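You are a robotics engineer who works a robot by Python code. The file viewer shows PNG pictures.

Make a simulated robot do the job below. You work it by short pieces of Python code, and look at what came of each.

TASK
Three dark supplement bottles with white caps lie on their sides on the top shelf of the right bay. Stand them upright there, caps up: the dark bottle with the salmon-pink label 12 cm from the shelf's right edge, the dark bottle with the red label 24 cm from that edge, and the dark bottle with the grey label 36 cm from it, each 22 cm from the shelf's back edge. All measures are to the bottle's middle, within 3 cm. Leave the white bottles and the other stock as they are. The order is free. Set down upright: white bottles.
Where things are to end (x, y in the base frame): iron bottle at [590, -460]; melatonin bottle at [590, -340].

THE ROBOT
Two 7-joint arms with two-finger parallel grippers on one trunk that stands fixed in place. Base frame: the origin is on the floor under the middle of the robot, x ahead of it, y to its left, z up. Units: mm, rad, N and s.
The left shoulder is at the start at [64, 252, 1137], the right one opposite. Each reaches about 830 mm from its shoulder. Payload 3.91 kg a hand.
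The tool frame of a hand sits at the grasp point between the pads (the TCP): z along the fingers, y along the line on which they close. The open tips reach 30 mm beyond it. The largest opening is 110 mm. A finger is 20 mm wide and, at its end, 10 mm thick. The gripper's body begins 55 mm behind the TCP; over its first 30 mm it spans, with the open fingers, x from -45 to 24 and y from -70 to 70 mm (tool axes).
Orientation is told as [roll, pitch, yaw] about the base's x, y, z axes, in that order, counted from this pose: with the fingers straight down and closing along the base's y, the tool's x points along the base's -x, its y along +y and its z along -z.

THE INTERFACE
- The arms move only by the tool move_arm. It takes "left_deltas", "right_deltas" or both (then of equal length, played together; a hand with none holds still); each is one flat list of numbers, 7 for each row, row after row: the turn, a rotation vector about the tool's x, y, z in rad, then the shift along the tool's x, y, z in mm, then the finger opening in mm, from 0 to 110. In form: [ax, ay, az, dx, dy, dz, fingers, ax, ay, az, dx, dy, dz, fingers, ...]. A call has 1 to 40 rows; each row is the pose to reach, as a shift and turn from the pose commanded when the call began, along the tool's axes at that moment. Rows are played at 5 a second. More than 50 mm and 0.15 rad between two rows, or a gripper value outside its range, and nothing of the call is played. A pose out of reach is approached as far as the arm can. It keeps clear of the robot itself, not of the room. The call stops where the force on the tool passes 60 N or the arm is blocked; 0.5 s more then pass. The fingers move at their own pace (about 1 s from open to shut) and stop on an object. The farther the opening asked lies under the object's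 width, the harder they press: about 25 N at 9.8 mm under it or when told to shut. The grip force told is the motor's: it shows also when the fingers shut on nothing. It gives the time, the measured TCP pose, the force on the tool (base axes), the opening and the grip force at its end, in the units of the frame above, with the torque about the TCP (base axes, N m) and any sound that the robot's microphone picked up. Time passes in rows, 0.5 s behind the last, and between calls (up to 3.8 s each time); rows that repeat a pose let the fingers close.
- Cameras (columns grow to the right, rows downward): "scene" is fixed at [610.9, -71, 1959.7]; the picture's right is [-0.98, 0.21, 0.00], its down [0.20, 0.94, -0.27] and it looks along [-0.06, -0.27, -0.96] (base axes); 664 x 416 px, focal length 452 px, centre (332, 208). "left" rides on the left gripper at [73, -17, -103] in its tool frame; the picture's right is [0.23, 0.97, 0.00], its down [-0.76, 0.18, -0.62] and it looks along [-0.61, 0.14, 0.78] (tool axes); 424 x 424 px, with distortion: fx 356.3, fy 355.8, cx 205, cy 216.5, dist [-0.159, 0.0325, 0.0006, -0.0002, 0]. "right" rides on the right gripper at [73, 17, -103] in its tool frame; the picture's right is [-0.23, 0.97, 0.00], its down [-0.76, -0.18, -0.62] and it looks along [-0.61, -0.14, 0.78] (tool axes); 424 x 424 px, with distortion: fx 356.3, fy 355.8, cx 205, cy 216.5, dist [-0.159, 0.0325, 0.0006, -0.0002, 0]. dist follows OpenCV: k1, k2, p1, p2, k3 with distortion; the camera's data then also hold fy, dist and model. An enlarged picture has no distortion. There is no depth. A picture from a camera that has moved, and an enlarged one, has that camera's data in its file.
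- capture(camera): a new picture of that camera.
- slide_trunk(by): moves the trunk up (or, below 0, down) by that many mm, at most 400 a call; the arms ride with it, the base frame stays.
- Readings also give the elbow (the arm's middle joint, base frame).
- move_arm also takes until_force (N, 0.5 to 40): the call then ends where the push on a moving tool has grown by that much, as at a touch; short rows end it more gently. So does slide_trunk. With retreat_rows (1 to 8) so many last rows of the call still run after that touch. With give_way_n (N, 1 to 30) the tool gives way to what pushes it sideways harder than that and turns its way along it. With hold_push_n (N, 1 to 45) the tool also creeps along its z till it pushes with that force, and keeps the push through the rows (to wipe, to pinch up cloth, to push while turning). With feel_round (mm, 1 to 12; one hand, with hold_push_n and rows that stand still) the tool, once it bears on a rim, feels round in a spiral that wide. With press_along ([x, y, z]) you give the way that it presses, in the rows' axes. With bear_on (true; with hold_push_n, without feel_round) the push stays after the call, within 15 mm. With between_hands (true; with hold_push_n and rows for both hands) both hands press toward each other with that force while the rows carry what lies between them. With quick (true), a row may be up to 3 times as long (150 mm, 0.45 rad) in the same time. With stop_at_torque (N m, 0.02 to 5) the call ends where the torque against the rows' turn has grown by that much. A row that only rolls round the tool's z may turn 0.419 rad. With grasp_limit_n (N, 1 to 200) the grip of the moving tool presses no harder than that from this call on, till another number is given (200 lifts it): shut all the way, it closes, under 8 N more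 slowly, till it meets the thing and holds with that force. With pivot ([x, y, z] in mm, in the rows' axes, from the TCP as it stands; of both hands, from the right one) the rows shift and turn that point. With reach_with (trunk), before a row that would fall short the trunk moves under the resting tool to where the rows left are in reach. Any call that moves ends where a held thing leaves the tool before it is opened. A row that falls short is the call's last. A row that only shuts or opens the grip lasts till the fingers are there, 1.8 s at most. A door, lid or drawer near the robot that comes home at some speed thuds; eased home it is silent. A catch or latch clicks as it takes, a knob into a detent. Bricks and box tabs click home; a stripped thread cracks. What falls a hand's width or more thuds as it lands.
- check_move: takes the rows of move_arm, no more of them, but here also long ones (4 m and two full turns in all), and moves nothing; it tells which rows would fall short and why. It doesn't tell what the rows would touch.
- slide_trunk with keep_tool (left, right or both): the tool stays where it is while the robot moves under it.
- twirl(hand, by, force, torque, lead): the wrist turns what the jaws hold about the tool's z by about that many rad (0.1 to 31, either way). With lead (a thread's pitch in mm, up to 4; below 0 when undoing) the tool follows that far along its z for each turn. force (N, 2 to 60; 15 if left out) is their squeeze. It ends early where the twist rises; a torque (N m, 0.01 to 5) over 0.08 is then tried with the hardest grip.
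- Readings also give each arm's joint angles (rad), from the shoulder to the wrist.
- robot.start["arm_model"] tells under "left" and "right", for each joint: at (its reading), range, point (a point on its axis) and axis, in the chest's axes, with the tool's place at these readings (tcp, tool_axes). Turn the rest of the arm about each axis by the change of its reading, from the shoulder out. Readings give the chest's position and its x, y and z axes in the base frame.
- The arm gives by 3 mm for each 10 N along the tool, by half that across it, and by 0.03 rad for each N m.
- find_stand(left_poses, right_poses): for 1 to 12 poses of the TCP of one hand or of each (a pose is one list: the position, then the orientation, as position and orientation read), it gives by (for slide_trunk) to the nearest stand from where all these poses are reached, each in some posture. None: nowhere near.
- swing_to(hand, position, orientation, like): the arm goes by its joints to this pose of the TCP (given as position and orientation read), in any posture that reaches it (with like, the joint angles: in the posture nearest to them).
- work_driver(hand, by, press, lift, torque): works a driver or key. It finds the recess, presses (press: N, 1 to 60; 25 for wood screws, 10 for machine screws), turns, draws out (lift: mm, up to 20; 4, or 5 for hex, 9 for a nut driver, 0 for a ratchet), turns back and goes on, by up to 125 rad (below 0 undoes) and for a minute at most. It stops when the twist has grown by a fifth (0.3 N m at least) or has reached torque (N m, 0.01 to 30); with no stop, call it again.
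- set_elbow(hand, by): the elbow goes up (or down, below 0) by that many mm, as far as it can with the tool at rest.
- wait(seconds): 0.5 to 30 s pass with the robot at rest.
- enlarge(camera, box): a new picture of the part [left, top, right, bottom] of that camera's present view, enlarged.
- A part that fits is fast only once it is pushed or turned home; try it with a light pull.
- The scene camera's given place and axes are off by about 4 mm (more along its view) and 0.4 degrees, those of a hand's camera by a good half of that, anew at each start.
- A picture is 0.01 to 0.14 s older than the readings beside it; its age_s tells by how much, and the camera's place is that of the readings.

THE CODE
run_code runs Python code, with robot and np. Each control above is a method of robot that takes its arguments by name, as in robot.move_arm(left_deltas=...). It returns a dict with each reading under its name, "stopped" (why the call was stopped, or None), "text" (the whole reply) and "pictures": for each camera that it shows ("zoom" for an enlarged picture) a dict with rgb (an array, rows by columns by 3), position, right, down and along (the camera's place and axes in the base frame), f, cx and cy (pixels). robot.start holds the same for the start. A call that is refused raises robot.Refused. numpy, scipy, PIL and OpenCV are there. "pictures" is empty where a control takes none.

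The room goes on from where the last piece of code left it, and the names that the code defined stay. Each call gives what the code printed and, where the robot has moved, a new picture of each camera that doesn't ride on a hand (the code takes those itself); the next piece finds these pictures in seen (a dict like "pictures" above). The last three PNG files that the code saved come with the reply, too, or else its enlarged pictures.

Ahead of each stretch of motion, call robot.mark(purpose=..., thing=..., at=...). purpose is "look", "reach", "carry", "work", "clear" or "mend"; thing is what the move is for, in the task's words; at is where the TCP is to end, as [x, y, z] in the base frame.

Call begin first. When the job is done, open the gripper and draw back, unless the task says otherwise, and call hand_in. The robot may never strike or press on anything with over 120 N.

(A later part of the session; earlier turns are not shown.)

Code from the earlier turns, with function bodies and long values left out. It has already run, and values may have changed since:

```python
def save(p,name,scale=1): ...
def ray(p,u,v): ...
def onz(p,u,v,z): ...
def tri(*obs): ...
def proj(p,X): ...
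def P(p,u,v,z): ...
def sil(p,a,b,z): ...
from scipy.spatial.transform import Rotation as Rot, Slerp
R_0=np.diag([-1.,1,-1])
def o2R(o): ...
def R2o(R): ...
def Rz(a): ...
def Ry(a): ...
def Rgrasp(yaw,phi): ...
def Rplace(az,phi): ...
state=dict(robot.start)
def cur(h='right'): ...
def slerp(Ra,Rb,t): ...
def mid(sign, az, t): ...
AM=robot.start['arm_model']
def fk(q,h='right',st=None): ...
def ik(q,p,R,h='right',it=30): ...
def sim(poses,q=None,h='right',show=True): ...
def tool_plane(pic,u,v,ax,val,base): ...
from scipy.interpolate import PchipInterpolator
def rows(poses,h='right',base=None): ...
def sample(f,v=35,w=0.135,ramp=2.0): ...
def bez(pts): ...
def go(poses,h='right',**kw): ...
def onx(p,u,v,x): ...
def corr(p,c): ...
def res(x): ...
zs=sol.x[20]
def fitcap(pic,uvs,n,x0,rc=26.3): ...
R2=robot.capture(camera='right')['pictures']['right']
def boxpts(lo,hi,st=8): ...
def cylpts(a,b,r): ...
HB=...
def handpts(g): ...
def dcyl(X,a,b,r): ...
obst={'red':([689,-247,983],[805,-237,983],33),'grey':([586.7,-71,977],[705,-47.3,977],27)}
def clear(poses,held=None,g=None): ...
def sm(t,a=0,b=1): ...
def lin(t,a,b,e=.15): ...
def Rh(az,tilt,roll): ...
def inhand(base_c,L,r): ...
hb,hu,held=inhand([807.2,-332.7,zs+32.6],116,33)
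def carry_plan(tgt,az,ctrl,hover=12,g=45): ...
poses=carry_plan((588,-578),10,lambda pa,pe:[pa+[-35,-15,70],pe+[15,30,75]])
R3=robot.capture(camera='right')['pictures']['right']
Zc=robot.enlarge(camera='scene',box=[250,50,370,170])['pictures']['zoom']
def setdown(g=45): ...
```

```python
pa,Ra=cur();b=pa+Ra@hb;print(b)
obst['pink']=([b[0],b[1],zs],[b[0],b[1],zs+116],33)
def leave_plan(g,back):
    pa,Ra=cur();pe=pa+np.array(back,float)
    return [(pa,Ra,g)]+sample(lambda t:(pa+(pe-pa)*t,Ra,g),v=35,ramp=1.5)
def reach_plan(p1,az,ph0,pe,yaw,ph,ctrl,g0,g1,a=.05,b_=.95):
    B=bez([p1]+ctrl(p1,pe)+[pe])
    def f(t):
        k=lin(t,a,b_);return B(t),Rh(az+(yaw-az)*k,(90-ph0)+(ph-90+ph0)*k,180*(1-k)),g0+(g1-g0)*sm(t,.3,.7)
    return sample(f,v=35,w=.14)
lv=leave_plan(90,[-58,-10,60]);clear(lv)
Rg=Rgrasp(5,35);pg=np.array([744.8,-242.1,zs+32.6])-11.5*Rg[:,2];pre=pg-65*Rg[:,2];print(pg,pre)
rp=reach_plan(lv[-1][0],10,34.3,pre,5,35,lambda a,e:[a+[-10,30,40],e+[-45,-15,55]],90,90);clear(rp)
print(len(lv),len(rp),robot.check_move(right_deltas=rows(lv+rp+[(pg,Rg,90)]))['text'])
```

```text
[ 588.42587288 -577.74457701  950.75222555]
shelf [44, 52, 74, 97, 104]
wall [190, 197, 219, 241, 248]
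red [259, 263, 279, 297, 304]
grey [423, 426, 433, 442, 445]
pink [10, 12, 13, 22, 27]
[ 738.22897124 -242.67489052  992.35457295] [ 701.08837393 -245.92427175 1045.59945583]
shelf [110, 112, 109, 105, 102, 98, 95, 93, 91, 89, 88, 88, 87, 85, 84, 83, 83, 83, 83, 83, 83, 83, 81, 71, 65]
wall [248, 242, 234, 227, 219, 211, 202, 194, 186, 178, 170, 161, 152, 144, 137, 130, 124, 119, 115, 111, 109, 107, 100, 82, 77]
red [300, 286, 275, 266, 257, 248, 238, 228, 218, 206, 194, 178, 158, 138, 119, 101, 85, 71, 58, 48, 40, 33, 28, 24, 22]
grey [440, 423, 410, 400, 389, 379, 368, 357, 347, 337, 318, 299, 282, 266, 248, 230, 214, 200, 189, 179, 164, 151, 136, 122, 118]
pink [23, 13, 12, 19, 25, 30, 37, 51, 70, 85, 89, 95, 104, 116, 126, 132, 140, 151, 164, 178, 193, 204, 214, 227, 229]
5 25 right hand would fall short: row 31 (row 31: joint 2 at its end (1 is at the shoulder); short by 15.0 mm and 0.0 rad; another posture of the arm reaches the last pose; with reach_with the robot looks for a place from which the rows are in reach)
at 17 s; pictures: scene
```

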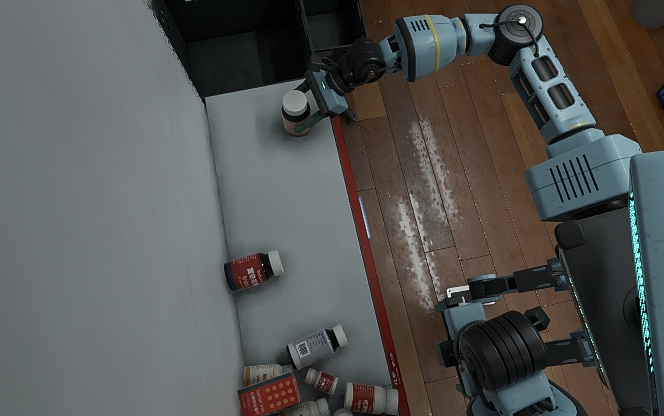

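```python
for ph,s_,d in [(40,52,13),(43,52,13),(46,50,14),(50,50,14)]:
    Rg=Rgrasp(5,ph);ax=np.array([689,-247,zs+32.6])+s_*Rz(5)[:,0];pg=ax-d*Rg[:,2];pre=pg+[-45,-4,45]
    rp=reach_plan(lv[-1][0],10,34.3,pre,5,ph,lambda a,e:[a+[-20,25,50],e+[-45,-15,55]],90,90)
    print(ph,pg.round(1),robot.check_move(right_deltas=rows(lv+rp+[(pre+(pg-pre)*t,Rg,90) for t in(.33,.66,1)]))['text'][:150])
    clear([(pg,Rg,90)])
for ph in (30,35):
  Rg=Rgrasp(11.4,ph);pg=np.array([586.7,-71,977])+50*Rz(11.4)[:,0]-14*Rg[:,2]
  for sign,az in [(-1,-50),(-1,-35),(-1,-20),(1,-35)]:
    ps=[(pg-60*Rg[:,2],Rg,66),(pg,Rg,66),(pg+[-20,-30,50],Rg,40)]
    pe=np.array([588,-338,1030])-11*Rz(az)[:,0]
    for k in np.linspace(0,1,9)[1:]: ps.append((ps[2][0]+(pe+[0,0,30]-ps[2][0])*k,Rh(11.4+(az-11.4)*k,ph+(90-2*ph)*k,sign*180*k),40))
    ps.append((pe,ps[-1][1],40))
    print('left',ph,sign,az,robot.check_move(left_deltas=rows(ps,'left'))['text'][:200])
    if (ph,sign,az)==(35,-1,-50): sim(ps,h='left')
```

```text
40 [ 732.5 -243.2  992.9] every row is in reach
shelf [13]
wall [44]
red [9]
grey [101]
pink [231]
43 [ 732.  -243.2  992.4] every row is in reach
shelf [13]
wall [44]
red [9]
grey [100]
pink [230]
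46 [ 728.8 -243.5  992.7] every row is in reach
shelf [14]
wall [46]
red [10]
grey [99]
pink [228]
50 [ 728.1 -243.6  991.9] every row is in reach
shelf [15]
wall [46]
red [10]
grey [97]
pink [227]
left 30 -1 -50 left hand would fall short: row 6, 7, 8, 9, 10, 11, 12 (row 6: the arm would meet the robot's body; short by 9.0 mm and 0.105 rad; no clear posture reaches the last pose from here; with reach_with the
left 30 -1 -35 left hand would fall short: row 5, 6, 7, 8, 9, 10, 11, 12 (row 5: the arm would meet the robot's body; short by 5.0 mm and 0.052 rad; no clear posture reaches the last pose from here; with reach_with 
left 30 -1 -20 left hand would fall short: row 5, 6, 7, 8, 9, 10, 11, 12 (row 5: the arm would meet the robot's body; short by 15.0 mm and 0.175 rad; no clear posture reaches the last pose from here; with reach_with
left 30 1 -35 left hand would fall short: row 5, 6, 7, 8, 9, 10, 11, 12 (row 5: the arm would meet the robot's body; short by 6.0 mm and 0.105 rad; no clear posture reaches the last pose from here; with reach_with 
left 35 -1 -50 left hand would fall short: row 7, 8, 9, 10, 11, 12 (row 7: the arm would meet the robot's body; short by 30.0 mm and 0.314 rad; no clear posture reaches the last pose from here; with reach_with the r
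[ 594.  -70. 1038.] [ 2.28 -0.07 -1.71  1.29  1.23 -1.48  1.58] 0.0 elbow [ 385.  200. 1210.]
[628. -63. 988.] [ 2.19 -0.09 -1.77  1.17  1.17 -1.38  1.53] 0.0 elbow [ 390.  193. 1179.]
[ 608.  -93. 1038.] [ 2.26 -0.16 -1.71  1.13  1.24 -1.46  1.52] 0.0 elbow [ 380.  170. 1204.]
[ 604. -122. 1041.] [ 2.24 -0.19 -1.68  1.12  1.17 -1.41  1.83] 0.0 elbow [ 378.  158. 1198.]
[ 601. -152. 1044.] [ 2.21 -0.23 -1.64  1.11  1.1  -1.36  2.13] 0.0 elbow [ 377.  148. 1190.]
[ 598. -182. 1047.] [ 2.18 -0.26 -1.6   1.09  1.02 -1.29  2.42] 0.0 elbow [ 375.  137. 1179.]
[ 594. -211. 1049.] [ 2.13 -0.3  -1.54  1.05  0.96 -1.22  2.7 ] 0.0 elbow [ 372.  126. 1167.]
[ 591. -241. 1052.] [ 2.08 -0.34 -1.48  1.    0.9  -1.15  2.95] 0.0 elbow [ 368.  114. 1153.]
[ 588. -270. 1055.] [ 1.84 -0.4  -1.09  0.94  0.55 -1.19  3.  ] 0.107 elbow [ 357.   97. 1091.]
[ 584. -300. 1057.] [ 1.68 -0.4  -0.79  0.91  0.32 -1.18  3.  ] 0.437 elbow [ 350.  102. 1051.]
[ 581. -330. 1060.] [ 1.58 -0.4  -0.54  0.92  0.2  -1.18  3.  ] 0.754 elbow [ 344.  108. 1025.]
[ 581. -330. 1030.] [ 1.51 -0.4  -0.56  0.92  0.18 -1.13  3.  ] 0.736 elbow [ 336.  107. 1007.]
left 35 -1 -35 left hand would fall short: row 6, 7, 8, 9, 10, 11, 12 (row 6: the arm would meet the robot's body; short by 30.0 mm and 0.332 rad; no clear posture reaches the last pose from here; with reach_with th
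left 35 -1 -20 left hand would fall short: row 5, 6, 7, 8, 9, 10, 11, 12 (row 5: the arm would meet the robot's body; short by 11.0 mm and 0.122 rad; no clear posture reaches the last pose from here; with reach_with
left 35 1 -35 left hand would fall short: row 6, 7, 8, 9, 10, 11, 12 (row 6: the arm would meet the robot's body; short by 26.0 mm and 0.419 rad; no clear posture reaches the last pose from here; with reach_with th
at 17 s; pictures: scene
```

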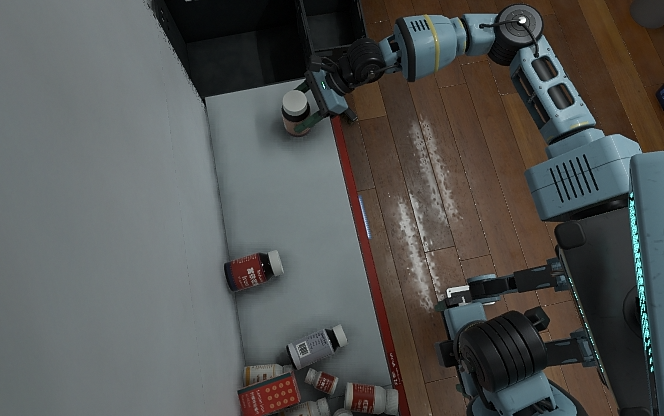

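```python
rg=np.array(AM['right']['range']);rng=np.random.default_rng(0)
def sols(p,R,n=150):
    out=[]
    for _ in range(n):
        q,e=ik(rng.uniform(rg[:,0],rg[:,1]),np.array(p,float),R,it=50)
        if e<2e-3 and all(np.abs(q-o).max()>.25 for o in out): out.append(q)
    return sorted(out,key=lambda q:(np.sign(q[5]),q[0]))
Rr_=Rgrasp(5,35);pr=np.array([744.8,-242.1,zs+32.6])-11.5*Rr_[:,2]
Rgy=Rgrasp(11.4,35);pgy=np.array([586.7,-71,977])+50*Rz(11.4)[:,0]-14*Rgy[:,2]
for n,p,R in [('red',pr,Rr_),('grey',pgy,Rgy)]:
    print(n)
    for q in sols(p,R): print(q.round(2),fk(q)[2][3].round())
print('withdrawn');qw=sim([lv[-1]])
```

```text
red
[ 1.5   0.05 -0.08  1.18  0.12 -1.59 -0.02] [ 364. -266.  991.]
[ 1.51 -0.15  0.24  1.18 -0.19 -1.58 -0.23] [ 364. -209.  997.]
[ 1.6   0.34 -0.6   1.18  0.6  -1.47  0.3 ] [ 364. -348. 1024.]
[ 1.63 -0.38  0.68  1.18 -0.57 -1.48 -0.49] [ 363. -147. 1032.]
[ 1.78  0.5  -1.03  1.18  0.91 -1.3   0.47] [ 363. -388. 1074.]
[ 2.1   0.56 -1.66  1.18  1.3  -1.03  0.62] [ 361. -404. 1153.]
[ 2.25  0.53 -1.94  1.18  1.48 -0.89  0.65] [ 360. -397. 1190.]
[ 2.4   0.46 -2.24  1.18  1.71 -0.73  0.65] [ 359. -378. 1228.]
[ 2.52 -0.33  2.57  1.18 -1.92 -0.62 -0.81] [ 359. -159. 1263.]
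[ 2.52  0.33 -2.57  1.18  2.06 -0.55  0.55] [ 359. -345. 1263.]
[ 1.53  0.2  -0.32  1.18 -2.78  1.55 -3.  ] [ 364. -308. 1001.]
[ 1.53 -0.21  0.34  1.18  2.86  1.57  2.84] [ 364. -193. 1002.]
[ 1.61 -0.35  0.61  1.18  2.62  1.5   2.69] [ 364. -155. 1026.]
[ 1.71  0.45 -0.87  1.18 -2.34  1.37 -2.73] [ 363. -376. 1054.]
[ 1.86  0.53 -1.19  1.18 -2.13  1.24 -2.62] [ 362. -396. 1093.]
[ 2.36  0.49 -2.15  1.18 -1.5   0.78 -2.49] [ 360. -385. 1216.]
[ 2.52 -0.34  2.55  1.18  1.24  0.63  2.32] [ 359. -158. 1262.]
[ 2.52  0.33 -2.57  1.18 -1.09  0.55 -2.59] [ 359. -345. 1263.]
grey
[ 1.23 -0.4  -0.1   1.61 -0.27 -1.79 -0.06] [ 296. -119.  936.]
[ 1.33 -0.05 -0.46  1.61  0.18 -1.81  0.35] [ 334. -223.  942.]
[ 1.72  0.34 -1.11  1.61  0.78 -1.53  0.87] [ 374. -338. 1048.]
[ 1.97  0.41 -1.46  1.61  0.99 -1.33  1.03] [ 380. -358. 1118.]
[ 2.5   0.28 -2.2   1.61  1.4  -0.81  1.27] [ 364. -319. 1268.]
[ 2.72  0.05 -2.57  1.61  1.69 -0.47  1.28] [ 338. -251. 1328.]
[ 1.37  0.02 -0.55  1.61 -2.86  1.79 -2.71] [ 341. -244.  950.]
[ 1.57  0.25 -0.89  1.61 -2.52  1.65 -2.41] [ 365. -312. 1006.]
[ 1.76  0.36 -1.16  1.61 -2.32  1.5  -2.25] [ 376. -343. 1059.]
[ 2.29  0.38 -1.89  1.61 -1.92  1.04 -1.95] [ 376. -349. 1207.]
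[ 2.51  0.27 -2.21  1.61 -1.74  0.8  -1.87] [ 363. -317. 1270.]
[ 2.72  0.05 -2.57  1.61 -1.45  0.47 -1.86] [ 338. -251. 1328.]
withdrawn
[ 520. -589. 1080.] [-0.2   1.45  0.92  1.66 -1.45  0.86 -0.23] 0.001 elbow [  67. -585. 1111.]
at 17 s; pictures: none, as the robot has not moved
```

```python
lv=leave_plan(92,[-85,-15,95]);clear(lv)
qw=sim([lv[-1]])
pre=pr+[-60,-5,90]
for seed in ([1.86,0.53,-1.19,1.18,-2.13,1.24,-2.62],[1.71,0.45,-0.87,1.18,-2.34,1.37,-2.73]):
    qe,e=ik(seed,pre,Rr_);print(qe.round(2),e)
    path=[]
    for t in np.linspace(0,1,16):
        p,R,pts,_=fk(qw+(qe-qw)*t);path.append((p,R,92))
        if round(t*15)%3==0:print(p.round(),R[:,2].round(2),pts[3].round())
    clear(path)
```

```text
shelf [44, 51, 71, 92, 112, 132, 139]
wall [190, 196, 214, 232, 251, 269, 275]
red [258, 262, 275, 290, 307, 325, 331]
grey [422, 424, 430, 438, 447, 457, 461]
pink [10, 13, 13, 18, 31, 53, 61]
[ 494. -594. 1115.] [-0.14  1.39  1.02  1.7  -1.48  1.03 -0.21] 0.0 elbow [  57. -584. 1100.]
[ 1.96  0.66 -1.13  1.47 -2.05  1.46 -2.51] 9.944787342611926e-06
[ 493. -594. 1115.] [ 0.82  0.14 -0.56] [  57. -584. 1100.]
[ 498. -599. 1035.] [ 0.76  0.17 -0.62] [  71. -573. 1043.]
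[ 544. -536.  976.] [ 0.68  0.28 -0.68] [ 126. -551. 1000.]
[ 605. -430.  968.] [ 0.58  0.36 -0.73] [ 208. -519.  996.]
[ 652. -321. 1008.] [ 0.52  0.3  -0.8 ] [ 289. -479. 1040.]
[ 678. -248. 1082.] [ 0.57  0.05 -0.82] [ 343. -435. 1127.]
shelf [139, 107, 75, 44, 16, -8, -27, -39, -45, -43, -34, -19, 1, 27, 61, 102]
wall [275, 275, 270, 259, 243, 224, 203, 181, 160, 140, 125, 114, 109, 107, 108, 100]
red [331, 333, 331, 323, 310, 292, 270, 234, 183, 129, 78, 32, 5, 6, 28, 50]
grey [461, 464, 461, 453, 439, 421, 399, 365, 326, 288, 246, 212, 186, 155, 135, 129]
pink [61, 51, 50, 35, 10, -23, -31, -22, 5, 25, 56, 92, 124, 161, 204, 230]
[ 1.77  0.56 -0.81  1.47 -2.26  1.63 -2.62] 9.290438830726207e-06
[ 493. -594. 1115.] [ 0.82  0.14 -0.56] [  57. -584. 1100.]
[ 488. -614. 1033.] [ 0.76  0.13 -0.64] [  66. -571. 1038.]
[ 526. -564.  967.] [ 0.68  0.22 -0.7 ] [ 117. -546.  987.]
[ 591. -464.  951.] [ 0.58  0.3  -0.76] [ 198. -509.  971.]
[ 648. -348.  994.] [ 0.52  0.26 -0.81] [ 286. -463. 1003.]
[ 678. -248. 1082.] [ 0.57  0.05 -0.82] [ 353. -410. 1080.]
shelf [139, 107, 73, 41, 10, -16, -37, -52, -59, -59, -50, -34, -12, 19, 57, 102]
wall [275, 279, 278, 270, 258, 241, 220, 199, 176, 154, 135, 121, 111, 107, 107, 100]
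red [331, 339, 343, 341, 334, 322, 305, 271, 221, 168, 114, 63, 18, 1, 18, 50]
grey [461, 469, 473, 470, 462, 450, 424, 387, 350, 309, 266, 229, 199, 173, 145, 129]
pink [61, 52, 57, 54, 35, 6, -28, -23, -13, 6, 33, 68, 101, 141, 193, 230]
at 17 s; pictures: none, as the robot has not moved
```

```python
def lower(q,by):
    p,R,pts,_=fk(q);z0=pts[3][2];q=q.copy()
    for _ in range(300):
        pp,RR,pts,axs=fk(q)
        if pts[3][2]<=z0-by:break
        J=np.array([np.r_[np.cross(axs[i],pp-pts[i])/300,axs[i]] for i in range(7)]).T
        n=np.linalg.svd(J)[2][-1]
        if fk(q+.01*n)[2][3][2]>pts[3][2]:n=-n
        q,_=ik(q+.02*n,p,R)
    return q
lv=leave_plan(90,[-68,-12,66]);clear(lv);qw=sim([lv[-1]])
pre=pr-65*Rr_[:,2]
rp=reach_plan(lv[-1][0],10,34.3,pre,5,35,lambda a,e:[a+[-15,30,45],e+[-45,-15,55]],90,90);clear(rp)
for by in (60,90,120):
    q=lower(qw,by);print(by,q.round(2),fk(q)[2][3].round())
    sim(rp[4::5]+[(pr,Rr_,90)],q)
```

```text
shelf [44, 50, 68, 86, 104, 110]
wall [190, 196, 215, 233, 252, 258]
red [259, 263, 276, 290, 306, 312]
grey [423, 425, 431, 438, 446, 449]
pink [10, 12, 12, 18, 29, 35]
[ 510. -591. 1086.] [-0.19  1.42  0.95  1.68 -1.47  0.91 -0.23] 0.001 elbow [  61. -585. 1104.]
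shelf [116, 120, 117, 113, 110, 106, 103, 100, 98, 96, 94, 93, 92, 90, 89, 87, 86, 85, 85, 85, 84, 84, 84, 81, 71, 65]
wall [259, 254, 246, 239, 231, 223, 214, 206, 198, 189, 181, 173, 163, 155, 147, 139, 132, 126, 121, 117, 113, 110, 108, 99, 82, 77]
red [309, 296, 286, 277, 268, 259, 250, 240, 230, 219, 207, 194, 174, 154, 135, 117, 100, 84, 71, 59, 48, 40, 34, 28, 24, 22]
grey [445, 429, 416, 406, 396, 385, 375, 365, 354, 344, 332, 314, 296, 280, 263, 245, 228, 213, 200, 189, 177, 163, 150, 136, 122, 118]
pink [34, 26, 22, 25, 31, 36, 41, 51, 65, 83, 94, 98, 104, 113, 124, 129, 135, 144, 154, 167, 181, 195, 204, 214, 227, 229]
60 [ 0.46  1.24  0.54  1.68 -1.67  1.15 -0.23] [  89. -572. 1044.]
[ 526. -532. 1106.] [ 0.51  1.44  0.34  1.8  -1.66  1.06 -0.45] 0.0 elbow [  93. -583. 1103.]
[ 559. -460. 1107.] [ 0.22  1.92  0.28  1.85 -1.5   0.69 -0.82] 0.0 elbow [ 122. -562. 1247.]
[ 602. -380. 1099.] [-0.05  2.22  0.44  1.8  -1.48  0.61 -1.24] 0.0 elbow [ 193. -509. 1306.]
[ 646. -308. 1083.] [-0.27  2.45  0.59  1.65 -1.41  0.64 -1.81] 0.0 elbow [ 261. -451. 1318.]
[ 696. -249. 1051.] [-0.58  2.57  0.91  1.4  -1.47  0.83 -2.41] 0.011 elbow [ 326. -413. 1267.]
[ 738. -243.  992.] [-0.95  2.57  1.32  1.18 -1.74  0.95 -2.5 ] 0.062 elbow [ 356. -409. 1174.]
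90 [ 0.63  1.13  0.5   1.68 -1.78  1.29 -0.25] [ 111. -559. 1013.]
[ 526. -532. 1106.] [ 0.75  1.27  0.26  1.8  -1.78  1.24 -0.48] 0.0 elbow [ 117. -572. 1056.]
[ 559. -460. 1107.] [ 1.24  1.21 -0.26  1.85 -1.92  1.35 -0.93] 0.0 elbow [ 173. -560. 1066.]
[ 602. -380. 1099.] [ 1.53  0.98 -0.55  1.8  -2.08  1.5  -1.45] 0.001 elbow [ 249. -520. 1062.]
[ 646. -308. 1083.] [ 1.71  0.78 -0.79  1.65 -2.16  1.54 -2.02] 0.001 elbow [ 308. -472. 1076.]
[ 696. -249. 1051.] [ 1.82  0.59 -0.98  1.4  -2.19  1.47 -2.59] 0.001 elbow [ 350. -417. 1089.]
[ 738. -243.  992.] [ 1.77  0.49 -1.02  1.18 -2.24  1.31 -2.67] 0.0 elbow [ 363. -387. 1072.]
120 [ 0.79  0.99  0.52  1.68 -1.91  1.46 -0.3 ] [ 143. -538.  983.]
[ 526. -532. 1106.] [ 0.88  1.09  0.3   1.8  -1.91  1.44 -0.54] 0.001 elbow [ 149. -551. 1013.]
[ 559. -460. 1107.] [ 1.19  1.1  -0.13  1.85 -1.98  1.45 -0.97] 0.001 elbow [ 187. -548. 1041.]
[ 602. -380. 1099.] [ 1.49  0.94 -0.47  1.8  -2.12  1.55 -1.48] 0.001 elbow [ 255. -512. 1050.]
[ 646. -308. 1083.] [ 1.68  0.76 -0.73  1.65 -2.19  1.57 -2.04] 0.001 elbow [ 310. -467. 1067.]
[ 696. -249. 1051.] [ 1.79  0.58 -0.93  1.4  -2.22  1.5  -2.61] 0.001 elbow [ 351. -413. 1083.]
[ 738. -243.  992.] [ 1.75  0.48 -0.97  1.18 -2.27  1.33 -2.69] 0.0 elbow [ 363. -384. 1066.]
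at 17 s; pictures: none, as the robot has not moved
```

```python
robot.mark(purpose='clear',thing='dark bottle with the salmon-pink label',at=[round(float(x)) for x in lv[-1][0]])
r=go(lv)
robot.mark(purpose='reach',thing='dark bottle with the red label',at=[round(float(x)) for x in pr])
r=robot.set_elbow(hand='right',by=-110);state.update({k:v for k,v in r.items() if k!='pictures'});print(r['text'])
rp=reach_plan(cur()[0],10,34.3,pre,5,35,lambda a,e:[a+[-15,30,45],e+[-45,-15,55]],90,90);clear(rp)
print(robot.check_move(right_deltas=rows(rp+[(pre+(pr-pre)*t,Rr_,90) for t in(.33,.66,1)]))['text'])
R3=robot.capture(camera='right')['pictures']['right'];save(R3,'r.png',2)
```

```text
6 rows; aim [ 510.5 -591.4 1085.7] [ 2.000e-03  9.760e-01 -2.967e+00]
t: 19.0
left_position: [433.3, -17.7, 1249.1]
left_orientation: [0.0, 0.0, 0.002]
left_contact_force: [0.7, -0.2, -0.1]
left_moment: [0.05, 0.0, 0.01]
left_grip_width: 110.1
left_grip_force: 0.0
left_joint angles: [2.525, 0.072, -1.267, 1.293, 1.986, -1.995, 1.389]
left_elbow: [356.1, 248.9, 1299.7]
right_position: [512.7, -590.0, 1084.1]
right_orientation: [0.004, 0.976, -2.967]
right_contact_force: [-0.8, -0.2, -0.3]
right_moment: [0.03, 0.01, 0.04]
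right_grip_width: 90.3
right_grip_force: 0.1
right_joint angles: [-0.169, 1.419, 0.929, 1.686, -1.478, 0.908, -0.218]
right_elbow: [62.5, -583.7, 1101.9]
right joints allow a turn about the tool's z of: [3.142, -2.793]
trunk travel left (down, up): [-400.0, 114.0]
chest position: [46.1, -0.0, 1145.5]
chest axes: [[0.8926, 0.0, -0.4509], [0.0, 1.0, 0.0], [0.4509, 0.0, 0.8926]]
t: 21.2
left_position: [433.0, -17.7, 1249.2]
left_orientation: [0.0, 0.0, 0.002]
left_contact_force: [0.6, 0.7, 0.3]
left_moment: [-0.01, -0.05, 0.0]
left_grip_width: 110.1
left_grip_force: 0.1
left_joint angles: [2.524, 0.072, -1.269, 1.293, 1.986, -1.995, 1.389]
left_elbow: [355.7, 248.7, 1300.9]
right_position: [512.8, -589.9, 1084.3]
right_orientation: [0.004, 0.978, -2.966]
right_contact_force: [0.0, -0.6, 0.0]
right_moment: [0.01, -0.02, 0.01]
right_grip_width: 90.3
right_grip_force: 0.0
right_joint angles: [0.731, 1.047, 0.499, 1.686, -1.859, 1.382, -0.269]
right_elbow: [127.2, -548.0, 994.2]
trunk travel left (down, up): [-400.0, 114.0]
chest position: [45.7, -0.0, 1145.8]
chest axes: [[0.893, 0.0001, -0.4501], [-0.0001, 1.0, 0.0], [0.4501, 0.0, 0.893]]
shelf [115, 118, 116, 112, 108, 105, 102, 99, 97, 95, 94, 92, 92, 90, 88, 87, 86, 85, 85, 84, 84, 84, 84, 81, 71, 65]
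wall [257, 251, 244, 237, 229, 221, 213, 204, 196, 188, 180, 171, 162, 154, 146, 138, 132, 126, 121, 116, 113, 110, 108, 99, 82, 77]
red [306, 294, 283, 275, 266, 257, 247, 238, 228, 217, 205, 193, 173, 153, 134, 116, 99, 84, 70, 58, 48, 40, 33, 28, 24, 22]
grey [443, 427, 414, 404, 394, 384, 373, 363, 353, 343, 331, 312, 295, 279, 262, 244, 227, 212, 199, 188, 177, 162, 150, 136, 122, 118]
pink [31, 23, 19, 24, 30, 35, 40, 50, 65, 83, 94, 97, 103, 112, 124, 129, 136, 144, 155, 167, 181, 195, 204, 214, 227, 229]
every row is in reach
at 21 s; pictures: scene, r.png
```

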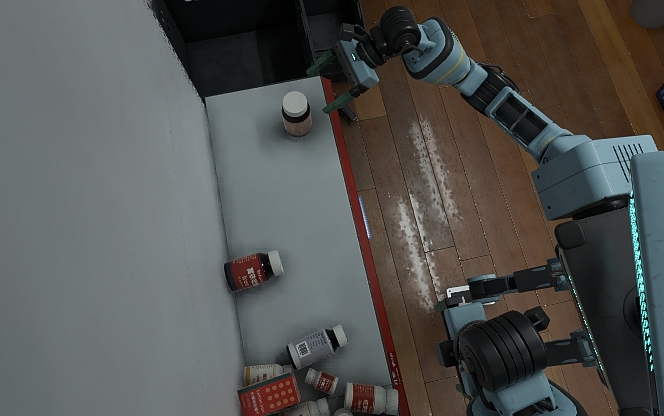

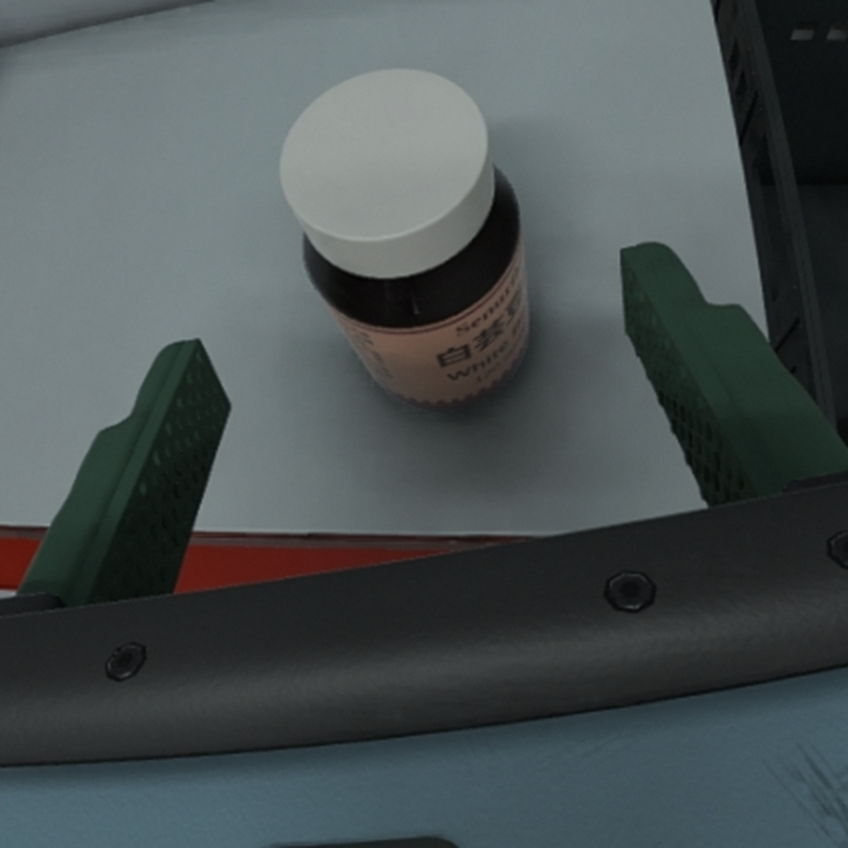

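```python
rp=reach_plan(cur()[0],10,34.3,pr,5,35,lambda a,e:[a+[-25,35,45],e+[-130,-15,150],e+[-65,-5,90]],90,90,a=.04,b_=.82);clear(rp)
c=robot.check_move(right_deltas=rows(rp))['text'];print(len(rp),c)
print(np.array([p for p,_,_ in rp[-8:]]).round())
```

```text
shelf [114, 121, 121, 118, 116, 113, 111, 110, 108, 107, 106, 106, 106, 104, 102, 100, 99, 97, 96, 95, 93, 91, 89, 83, 64, 39, 19, 12]
wall [258, 256, 249, 243, 235, 228, 220, 212, 204, 196, 188, 180, 171, 163, 155, 148, 142, 136, 131, 126, 123, 119, 116, 106, 82, 60, 45, 40]
red [307, 293, 280, 270, 261, 251, 240, 230, 220, 209, 197, 186, 168, 151, 135, 119, 105, 93, 81, 70, 60, 51, 42, 30, 18, 12, 12, 8]
grey [443, 425, 408, 395, 382, 370, 357, 345, 333, 322, 311, 301, 286, 271, 256, 240, 225, 211, 199, 185, 171, 158, 147, 135, 122, 112, 105, 103]
pink [31, 25, 24, 29, 36, 45, 56, 71, 89, 109, 121, 126, 133, 142, 153, 157, 161, 166, 173, 182, 191, 202, 208, 214, 224, 229, 234, 235]
28 every row is in reach
[[ 645. -286. 1088.]
 [ 653. -278. 1082.]
 [ 662. -270. 1076.]
 [ 674. -262. 1066.]
 [ 696. -251. 1044.]
 [ 718. -245. 1019.]
 [ 733. -243.  999.]
 [ 738. -243.  992.]]
at 21 s; pictures: scene
```

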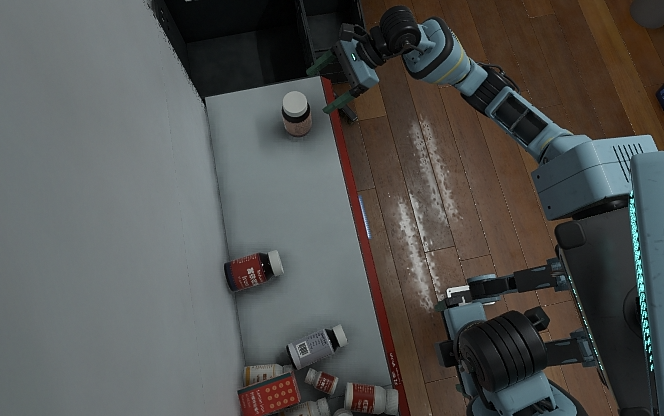

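```python
def soften(ps,k,n):
    tail=ps[-k-1:];Pp=np.array([p for p,_,_ in tail]);s=np.r_[0,np.cumsum(np.linalg.norm(np.diff(Pp,axis=0),axis=1))]
    I=PchipInterpolator(s,Pp);Sl=Slerp(s,Rot.from_matrix([R for _,R,_ in tail]))
    wt=np.minimum(1,(n-np.arange(n)-.4)/2.5);xs=np.minimum(np.cumsum(wt)/wt.sum()*s[-1],s[-1])
    return ps[:-k]+[(I(x),Sl(x).as_matrix(),tail[-1][2]) for x in xs]
r=go(soften(rp,4,7))
R4=robot.capture(camera='right')['pictures']['right'];save(R4,'r.png',2)
Zc=robot.enlarge(camera='scene',box=[205,200,325,320])['pictures']['zoom'];save(Zc,'a.png',2)
```

```text
31 rows; aim [ 738.2 -242.7  992.4] [ 0.    -0.611  0.087]
t: 27.6
left_position: [433.3, -17.7, 1249.2]
left_orientation: [0.0, 0.0, 0.002]
left_contact_force: [-0.2, 0.2, 0.4]
left_moment: [-0.02, 0.0, 0.02]
left_grip_width: 110.1
left_grip_force: 0.1
left_joint angles: [2.525, 0.072, -1.267, 1.293, 1.986, -1.995, 1.389]
left_elbow: [355.9, 246.0, 1299.7]
right_position: [736.8, -243.6, 993.7]
right_orientation: [0.006, -0.604, 0.083]
right_contact_force: [-0.3, 0.5, 0.2]
right_moment: [0.02, 0.03, 0.0]
right_grip_width: 90.3
right_grip_force: 0.1
right_joint angles: [1.782, 0.501, -1.031, 1.178, -2.22, 1.309, -2.665]
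right_elbow: [362.8, -391.7, 1072.2]
right joints allow a turn about the tool's z of: [5.934, -0.349]
trunk travel left (down, up): [-400.0, 114.0]
chest position: [46.1, -0.0, 1145.5]
chest axes: [[0.8926, 0.0, -0.4509], [0.0, 1.0, 0.0], [0.4509, 0.0, 0.8926]]
at 28 s; pictures: scene, r.png, a.png
```

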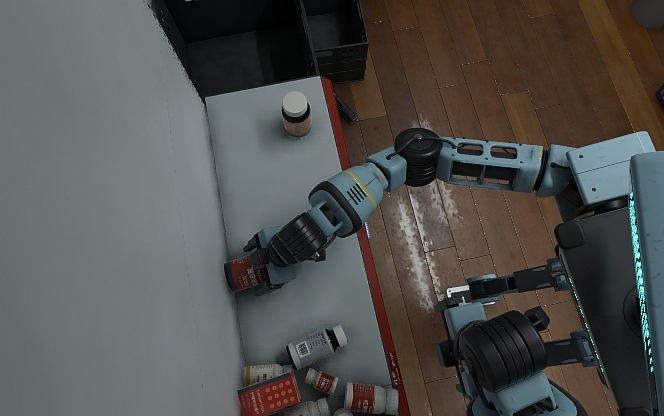

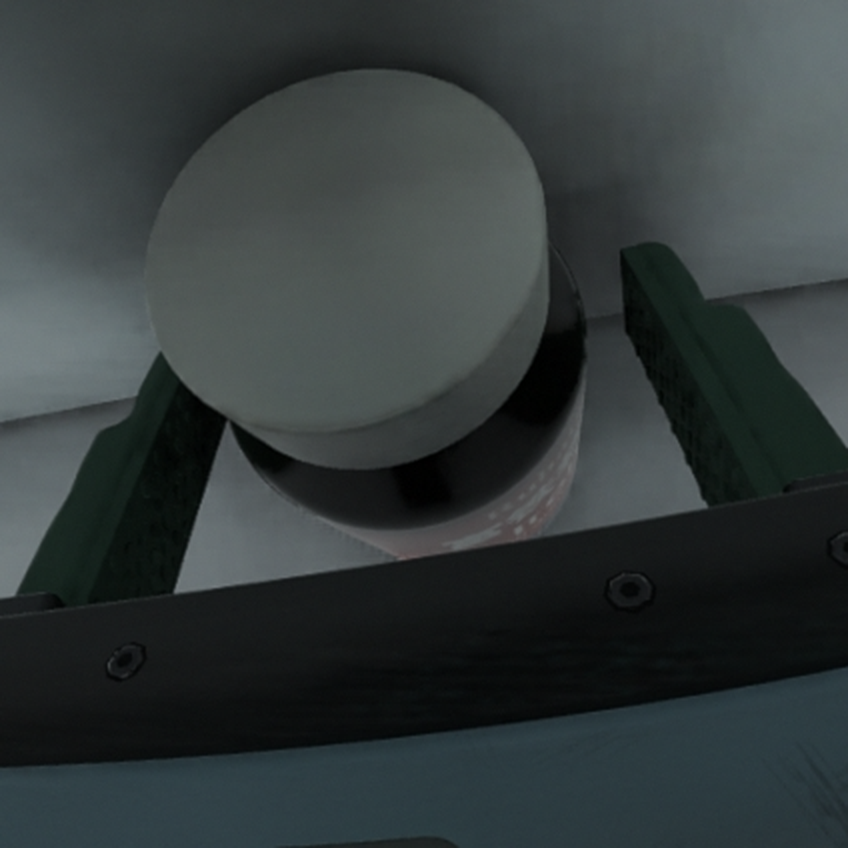

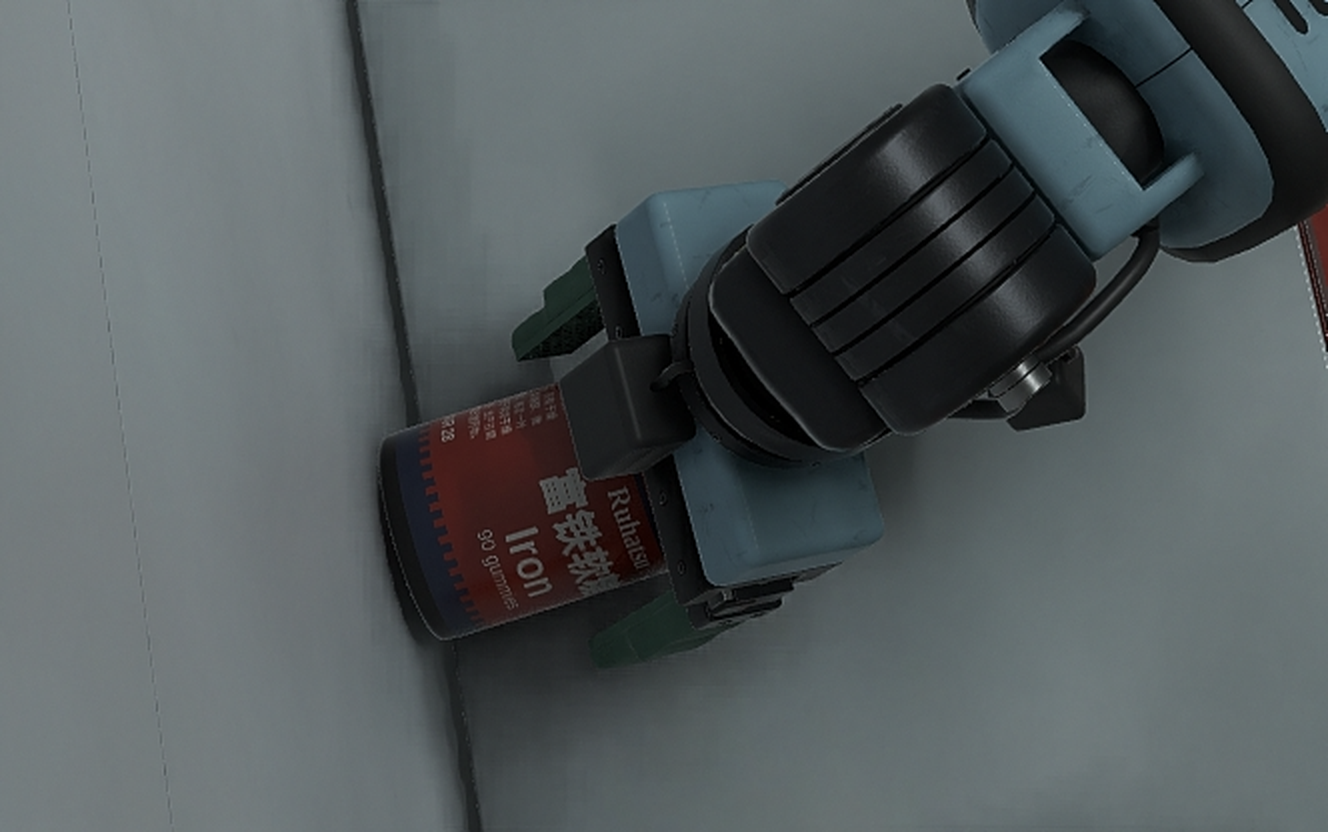

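```python
pa,Ra=cur();r=go([(pa,Ra,45)])
R4=robot.capture(camera='right')['pictures']['right'];save(R4,'r.png',2)
del obst['red']
hb,hu,held=inhand([804.8,-236.8,zs+32.6],116,33);print(hb,hu)
poses=carry_plan((589,-459),9,lambda pa,pe:[pa+[-35,-10,70],pe+[15,35,75]])
print(len(poses));clear(poses,held,65)
print(robot.check_move(right_deltas=rows(poses))['text']);sim(poses[4::5]+poses[-1:])
```

```text
1 rows; aim [ 736.8 -243.6  993.7] [ 0.006 -0.604  0.083]
t: 28.4
left_position: [433.2, -17.7, 1249.2]
left_orientation: [0.0, 0.0, 0.002]
left_contact_force: [0.1, 0.5, -0.2]
left_mean force: [0.32, 0.23, -0.18]
left_moment: [0.02, 0.0, 0.02]
left_grip_width: 110.1
left_grip_force: 0.0
left_joint angles: [2.525, 0.072, -1.267, 1.293, 1.986, -1.995, 1.389]
left_elbow: [355.9, 246.0, 1299.7]
right_position: [736.6, -243.5, 993.7]
right_orientation: [0.007, -0.604, 0.083]
right_contact_force: [-0.2, -0.5, 0.5]
right_mean force: [0.25, 0.07, 0.0]
right_moment: [0.03, 0.02, -0.03]
right_grip_width: 65.0
right_grip_force: 24.8
right_joint angles: [1.782, 0.501, -1.031, 1.178, -2.22, 1.309, -2.665]
right_elbow: [362.8, -391.7, 1072.2]
right joints allow a turn about the tool's z of: [5.934, -0.349]
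trunk travel left (down, up): [-400.0, 114.0]
chest position: [46.0, -0.0, 1145.5]
chest axes: [[0.8926, 0.0, -0.4508], [0.0, 1.0, 0.0], [0.4508, 0.0, 0.8926]]
[-50.28309804   0.          47.78248594] [ 8.23063944e-01 -1.46596001e-19 -5.67948716e-01]
up at end [-0. -0.  1.] [ 578.36199889 -460.68489385 1030.85840763]
26
shelf [6, 23, 33, 38, 44, 49, 51, 53, 54, 55, 54, 54, 53, 51, 49, 47, 45, 43, 42, 40, 39, 38, 36, 33, 18, 12]
wall [4, 16, 25, 28, 31, 36, 42, 48, 55, 63, 72, 81, 90, 99, 109, 118, 127, 136, 144, 152, 159, 165, 170, 177, 185, 186]
grey [107, 120, 131, 131, 132, 136, 143, 152, 164, 176, 185, 193, 202, 212, 221, 232, 243, 254, 264, 271, 279, 287, 295, 305, 317, 319]
pink [232, 223, 215, 211, 201, 191, 182, 175, 170, 167, 163, 151, 141, 133, 125, 114, 103, 95, 90, 77, 62, 51, 43, 38, 27, 24]
every row is in reach
[ 701. -275. 1038.] [ 1.74  0.63 -0.91  1.42 -2.23  1.42 -2.2 ] 0.0 elbow [ 339. -430. 1071.]
[ 669. -315. 1059.] [ 1.61  0.74 -0.71  1.6  -2.25  1.45 -1.55] 0.0 elbow [ 308. -463. 1050.]
[ 637. -362. 1070.] [ 1.43  0.84 -0.48  1.74 -2.24  1.44 -0.94] 0.0 elbow [ 270. -491. 1026.]
[ 608. -408. 1068.] [ 1.2   0.89 -0.2   1.83 -2.22  1.4  -0.37] 0.0 elbow [ 229. -507.  997.]
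[ 580. -457. 1037.] [ 0.91  0.86  0.12  1.87 -2.19  1.32  0.04] 0.001 elbow [ 183. -506.  956.]
[ 578. -461. 1031.] [ 0.89  0.86  0.13  1.87 -2.19  1.31  0.02] 0.0 elbow [ 179. -506.  953.]
at 28 s; pictures: scene, r.png
```

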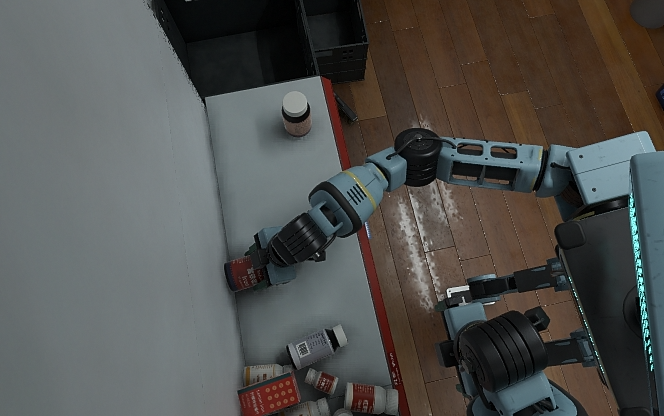

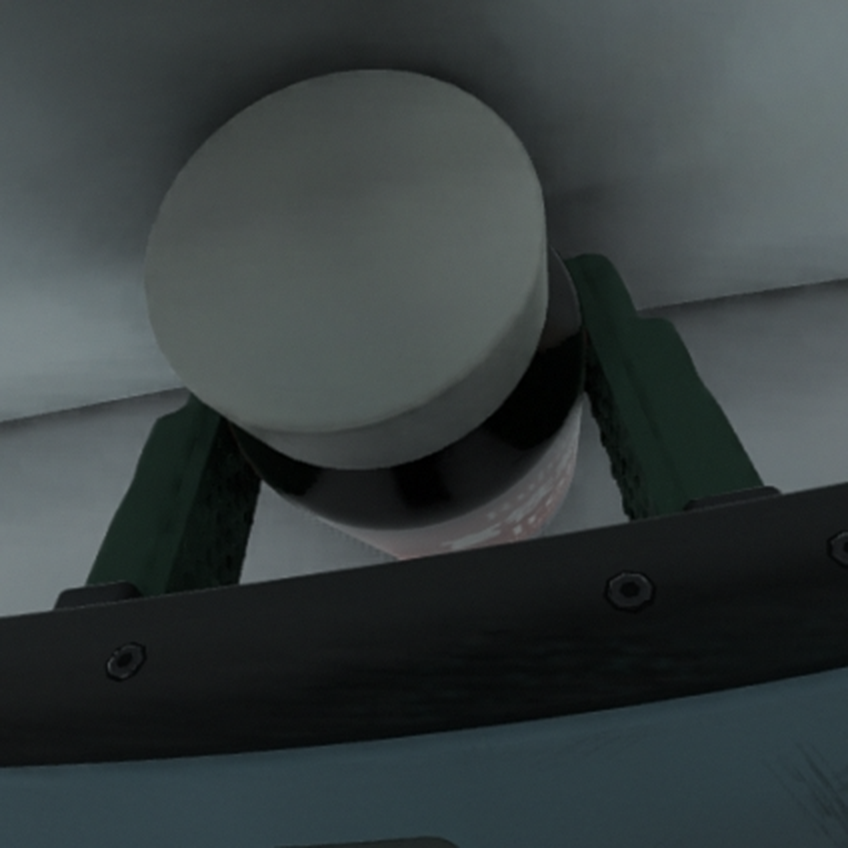

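```python
robot.mark(purpose='carry',thing='dark bottle with the red label',at=[578,-461,1019])
r=go(poses)
R5=robot.capture(camera='right')['pictures']['right'];save(R5,'r.png',2)
Zc=robot.enlarge(camera='scene',box=[250,80,370,200])['pictures']['zoom'];save(Zc,'a.png',2)
```

```text
26 rows; aim [ 578.4 -460.7 1030.9] [ 0.     0.967 -2.985]
t: 33.9
left_position: [433.4, -17.8, 1249.2]
left_orientation: [-0.002, 0.0, 0.002]
left_contact_force: [-0.2, 0.5, 0.2]
left_moment: [0.01, 0.01, 0.01]
left_grip_width: 110.1
left_grip_force: 0.0
left_joint angles: [2.525, 0.072, -1.267, 1.293, 1.986, -1.995, 1.389]
left_elbow: [355.9, 246.0, 1299.7]
right_position: [578.4, -461.3, 1029.0]
right_orientation: [0.003, 0.968, -2.983]
right_contact_force: [-0.7, 0.7, -1.4]
right_moment: [-0.04, 0.04, 0.0]
right_grip_width: 65.0
right_grip_force: 25.1
right_joint angles: [0.902, 0.784, 0.178, 1.871, -2.234, 1.372, -0.026]
right_elbow: [187.8, -488.6, 936.2]
right joints allow a turn about the tool's z of: [3.665, -3.316]
trunk travel left (down, up): [-400.0, 114.0]
chest position: [46.2, -0.1, 1145.4]
chest axes: [[0.8925, 0.0001, -0.451], [0.0, 1.0, 0.0001], [0.451, -0.0001, 0.8925]]
at 34 s; pictures: scene, r.png, a.png
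```

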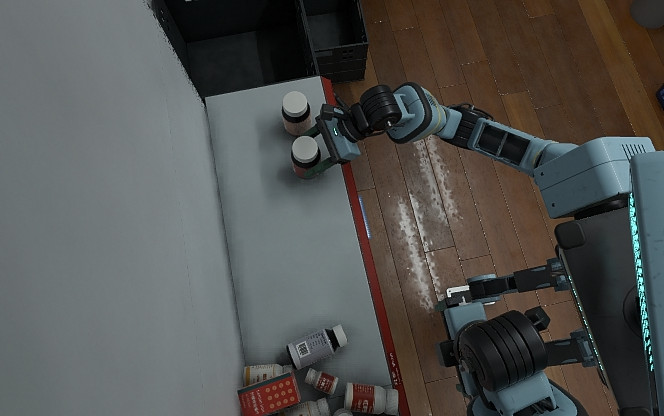

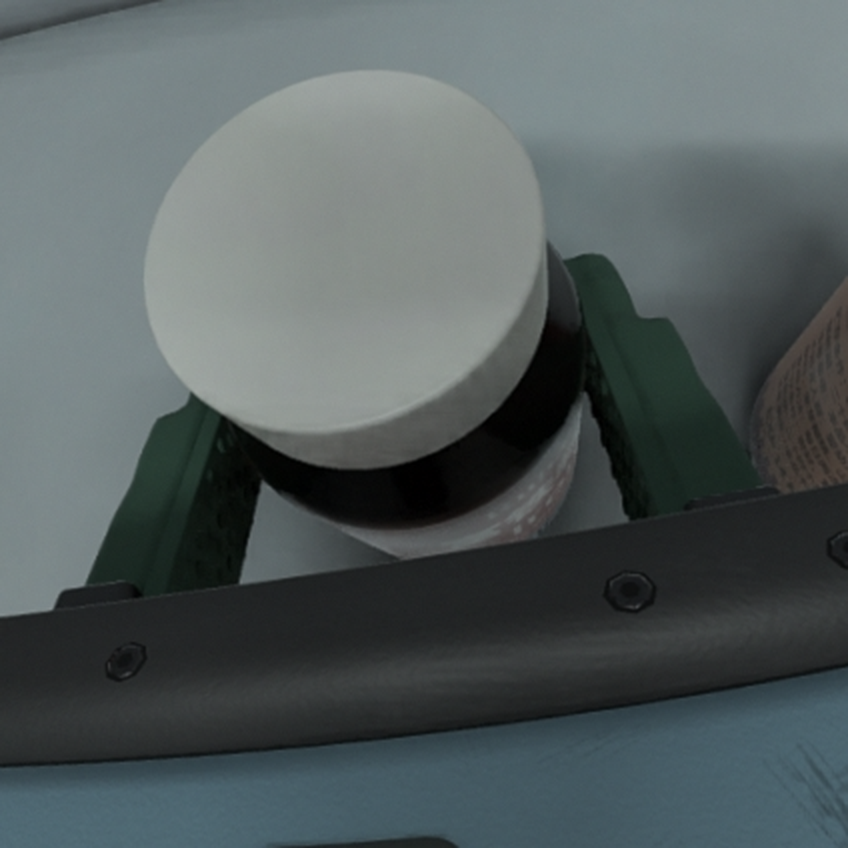

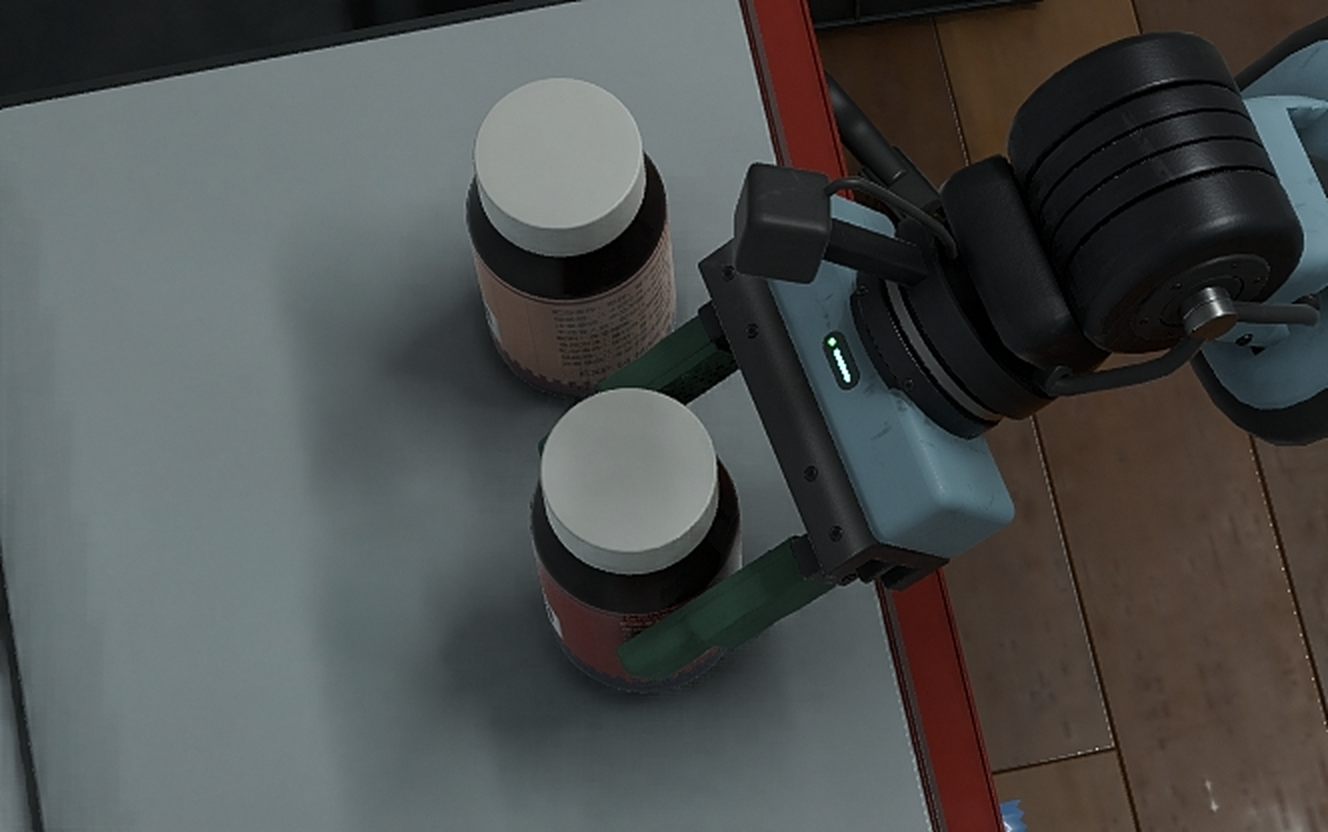

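```python
r=setdown()
pa,Ra=cur();b=pa+Ra@hb;print(b)
obst['red']=([b[0],b[1],zs],[b[0],b[1],zs+116],33)
Zg=robot.enlarge(camera='scene',box=[265,316,415,416])['pictures']['zoom'];save(Zg,'a.png',2)
ZL2=robot.enlarge(camera='left',box=[100,100,300,300])['pictures']['zoom'];save(ZL2,'b.png',3)
```

```text
base [ 589.1 -459.7  960.5] up [-0.001  0.001  1.   ]
7 rows; aim [ 578.4 -461.3 1014.3] [ 0.003  0.968 -2.983]
t: 35.9
left_position: [433.3, -17.6, 1249.0]
left_orientation: [0.0, 0.0, 0.002]
left_contact_force: [-0.1, -0.1, 0.2]
left_moment: [0.01, -0.01, 0.01]
left_grip_width: 110.1
left_grip_force: 0.1
left_joint angles: [2.524, 0.072, -1.267, 1.293, 1.986, -1.997, 1.389]
left_elbow: [351.6, 244.5, 1300.5]
right_position: [577.9, -461.0, 1020.1]
right_orientation: [0.005, 0.968, -2.981]
right_contact_force: [-0.5, 0.3, -0.1]
right_moment: [0.05, -0.01, 0.0]
right_grip_width: 65.0
right_grip_force: 24.8
right_joint angles: [0.873, 0.777, 0.183, 1.873, -2.239, 1.347, -0.035]
right_elbow: [183.3, -487.1, 936.0]
right joints allow a turn about the tool's z of: [3.665, -3.316]
trunk travel left (down, up): [-400.0, 114.0]
chest position: [46.0, -0.0, 1145.4]
chest axes: [[0.8926, 0.0, -0.4509], [0.0, 1.0, 0.0], [0.4509, 0.0, 0.8926]]
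stopped in row 7 (right hand): the force on the tool changed by as much as was asked; the commanded pose now lies on the row's line, as far along as the tool got
[ 588.65114502 -459.5004734   951.58926937]
at 36 s; pictures: scene, a.png, b.png
```

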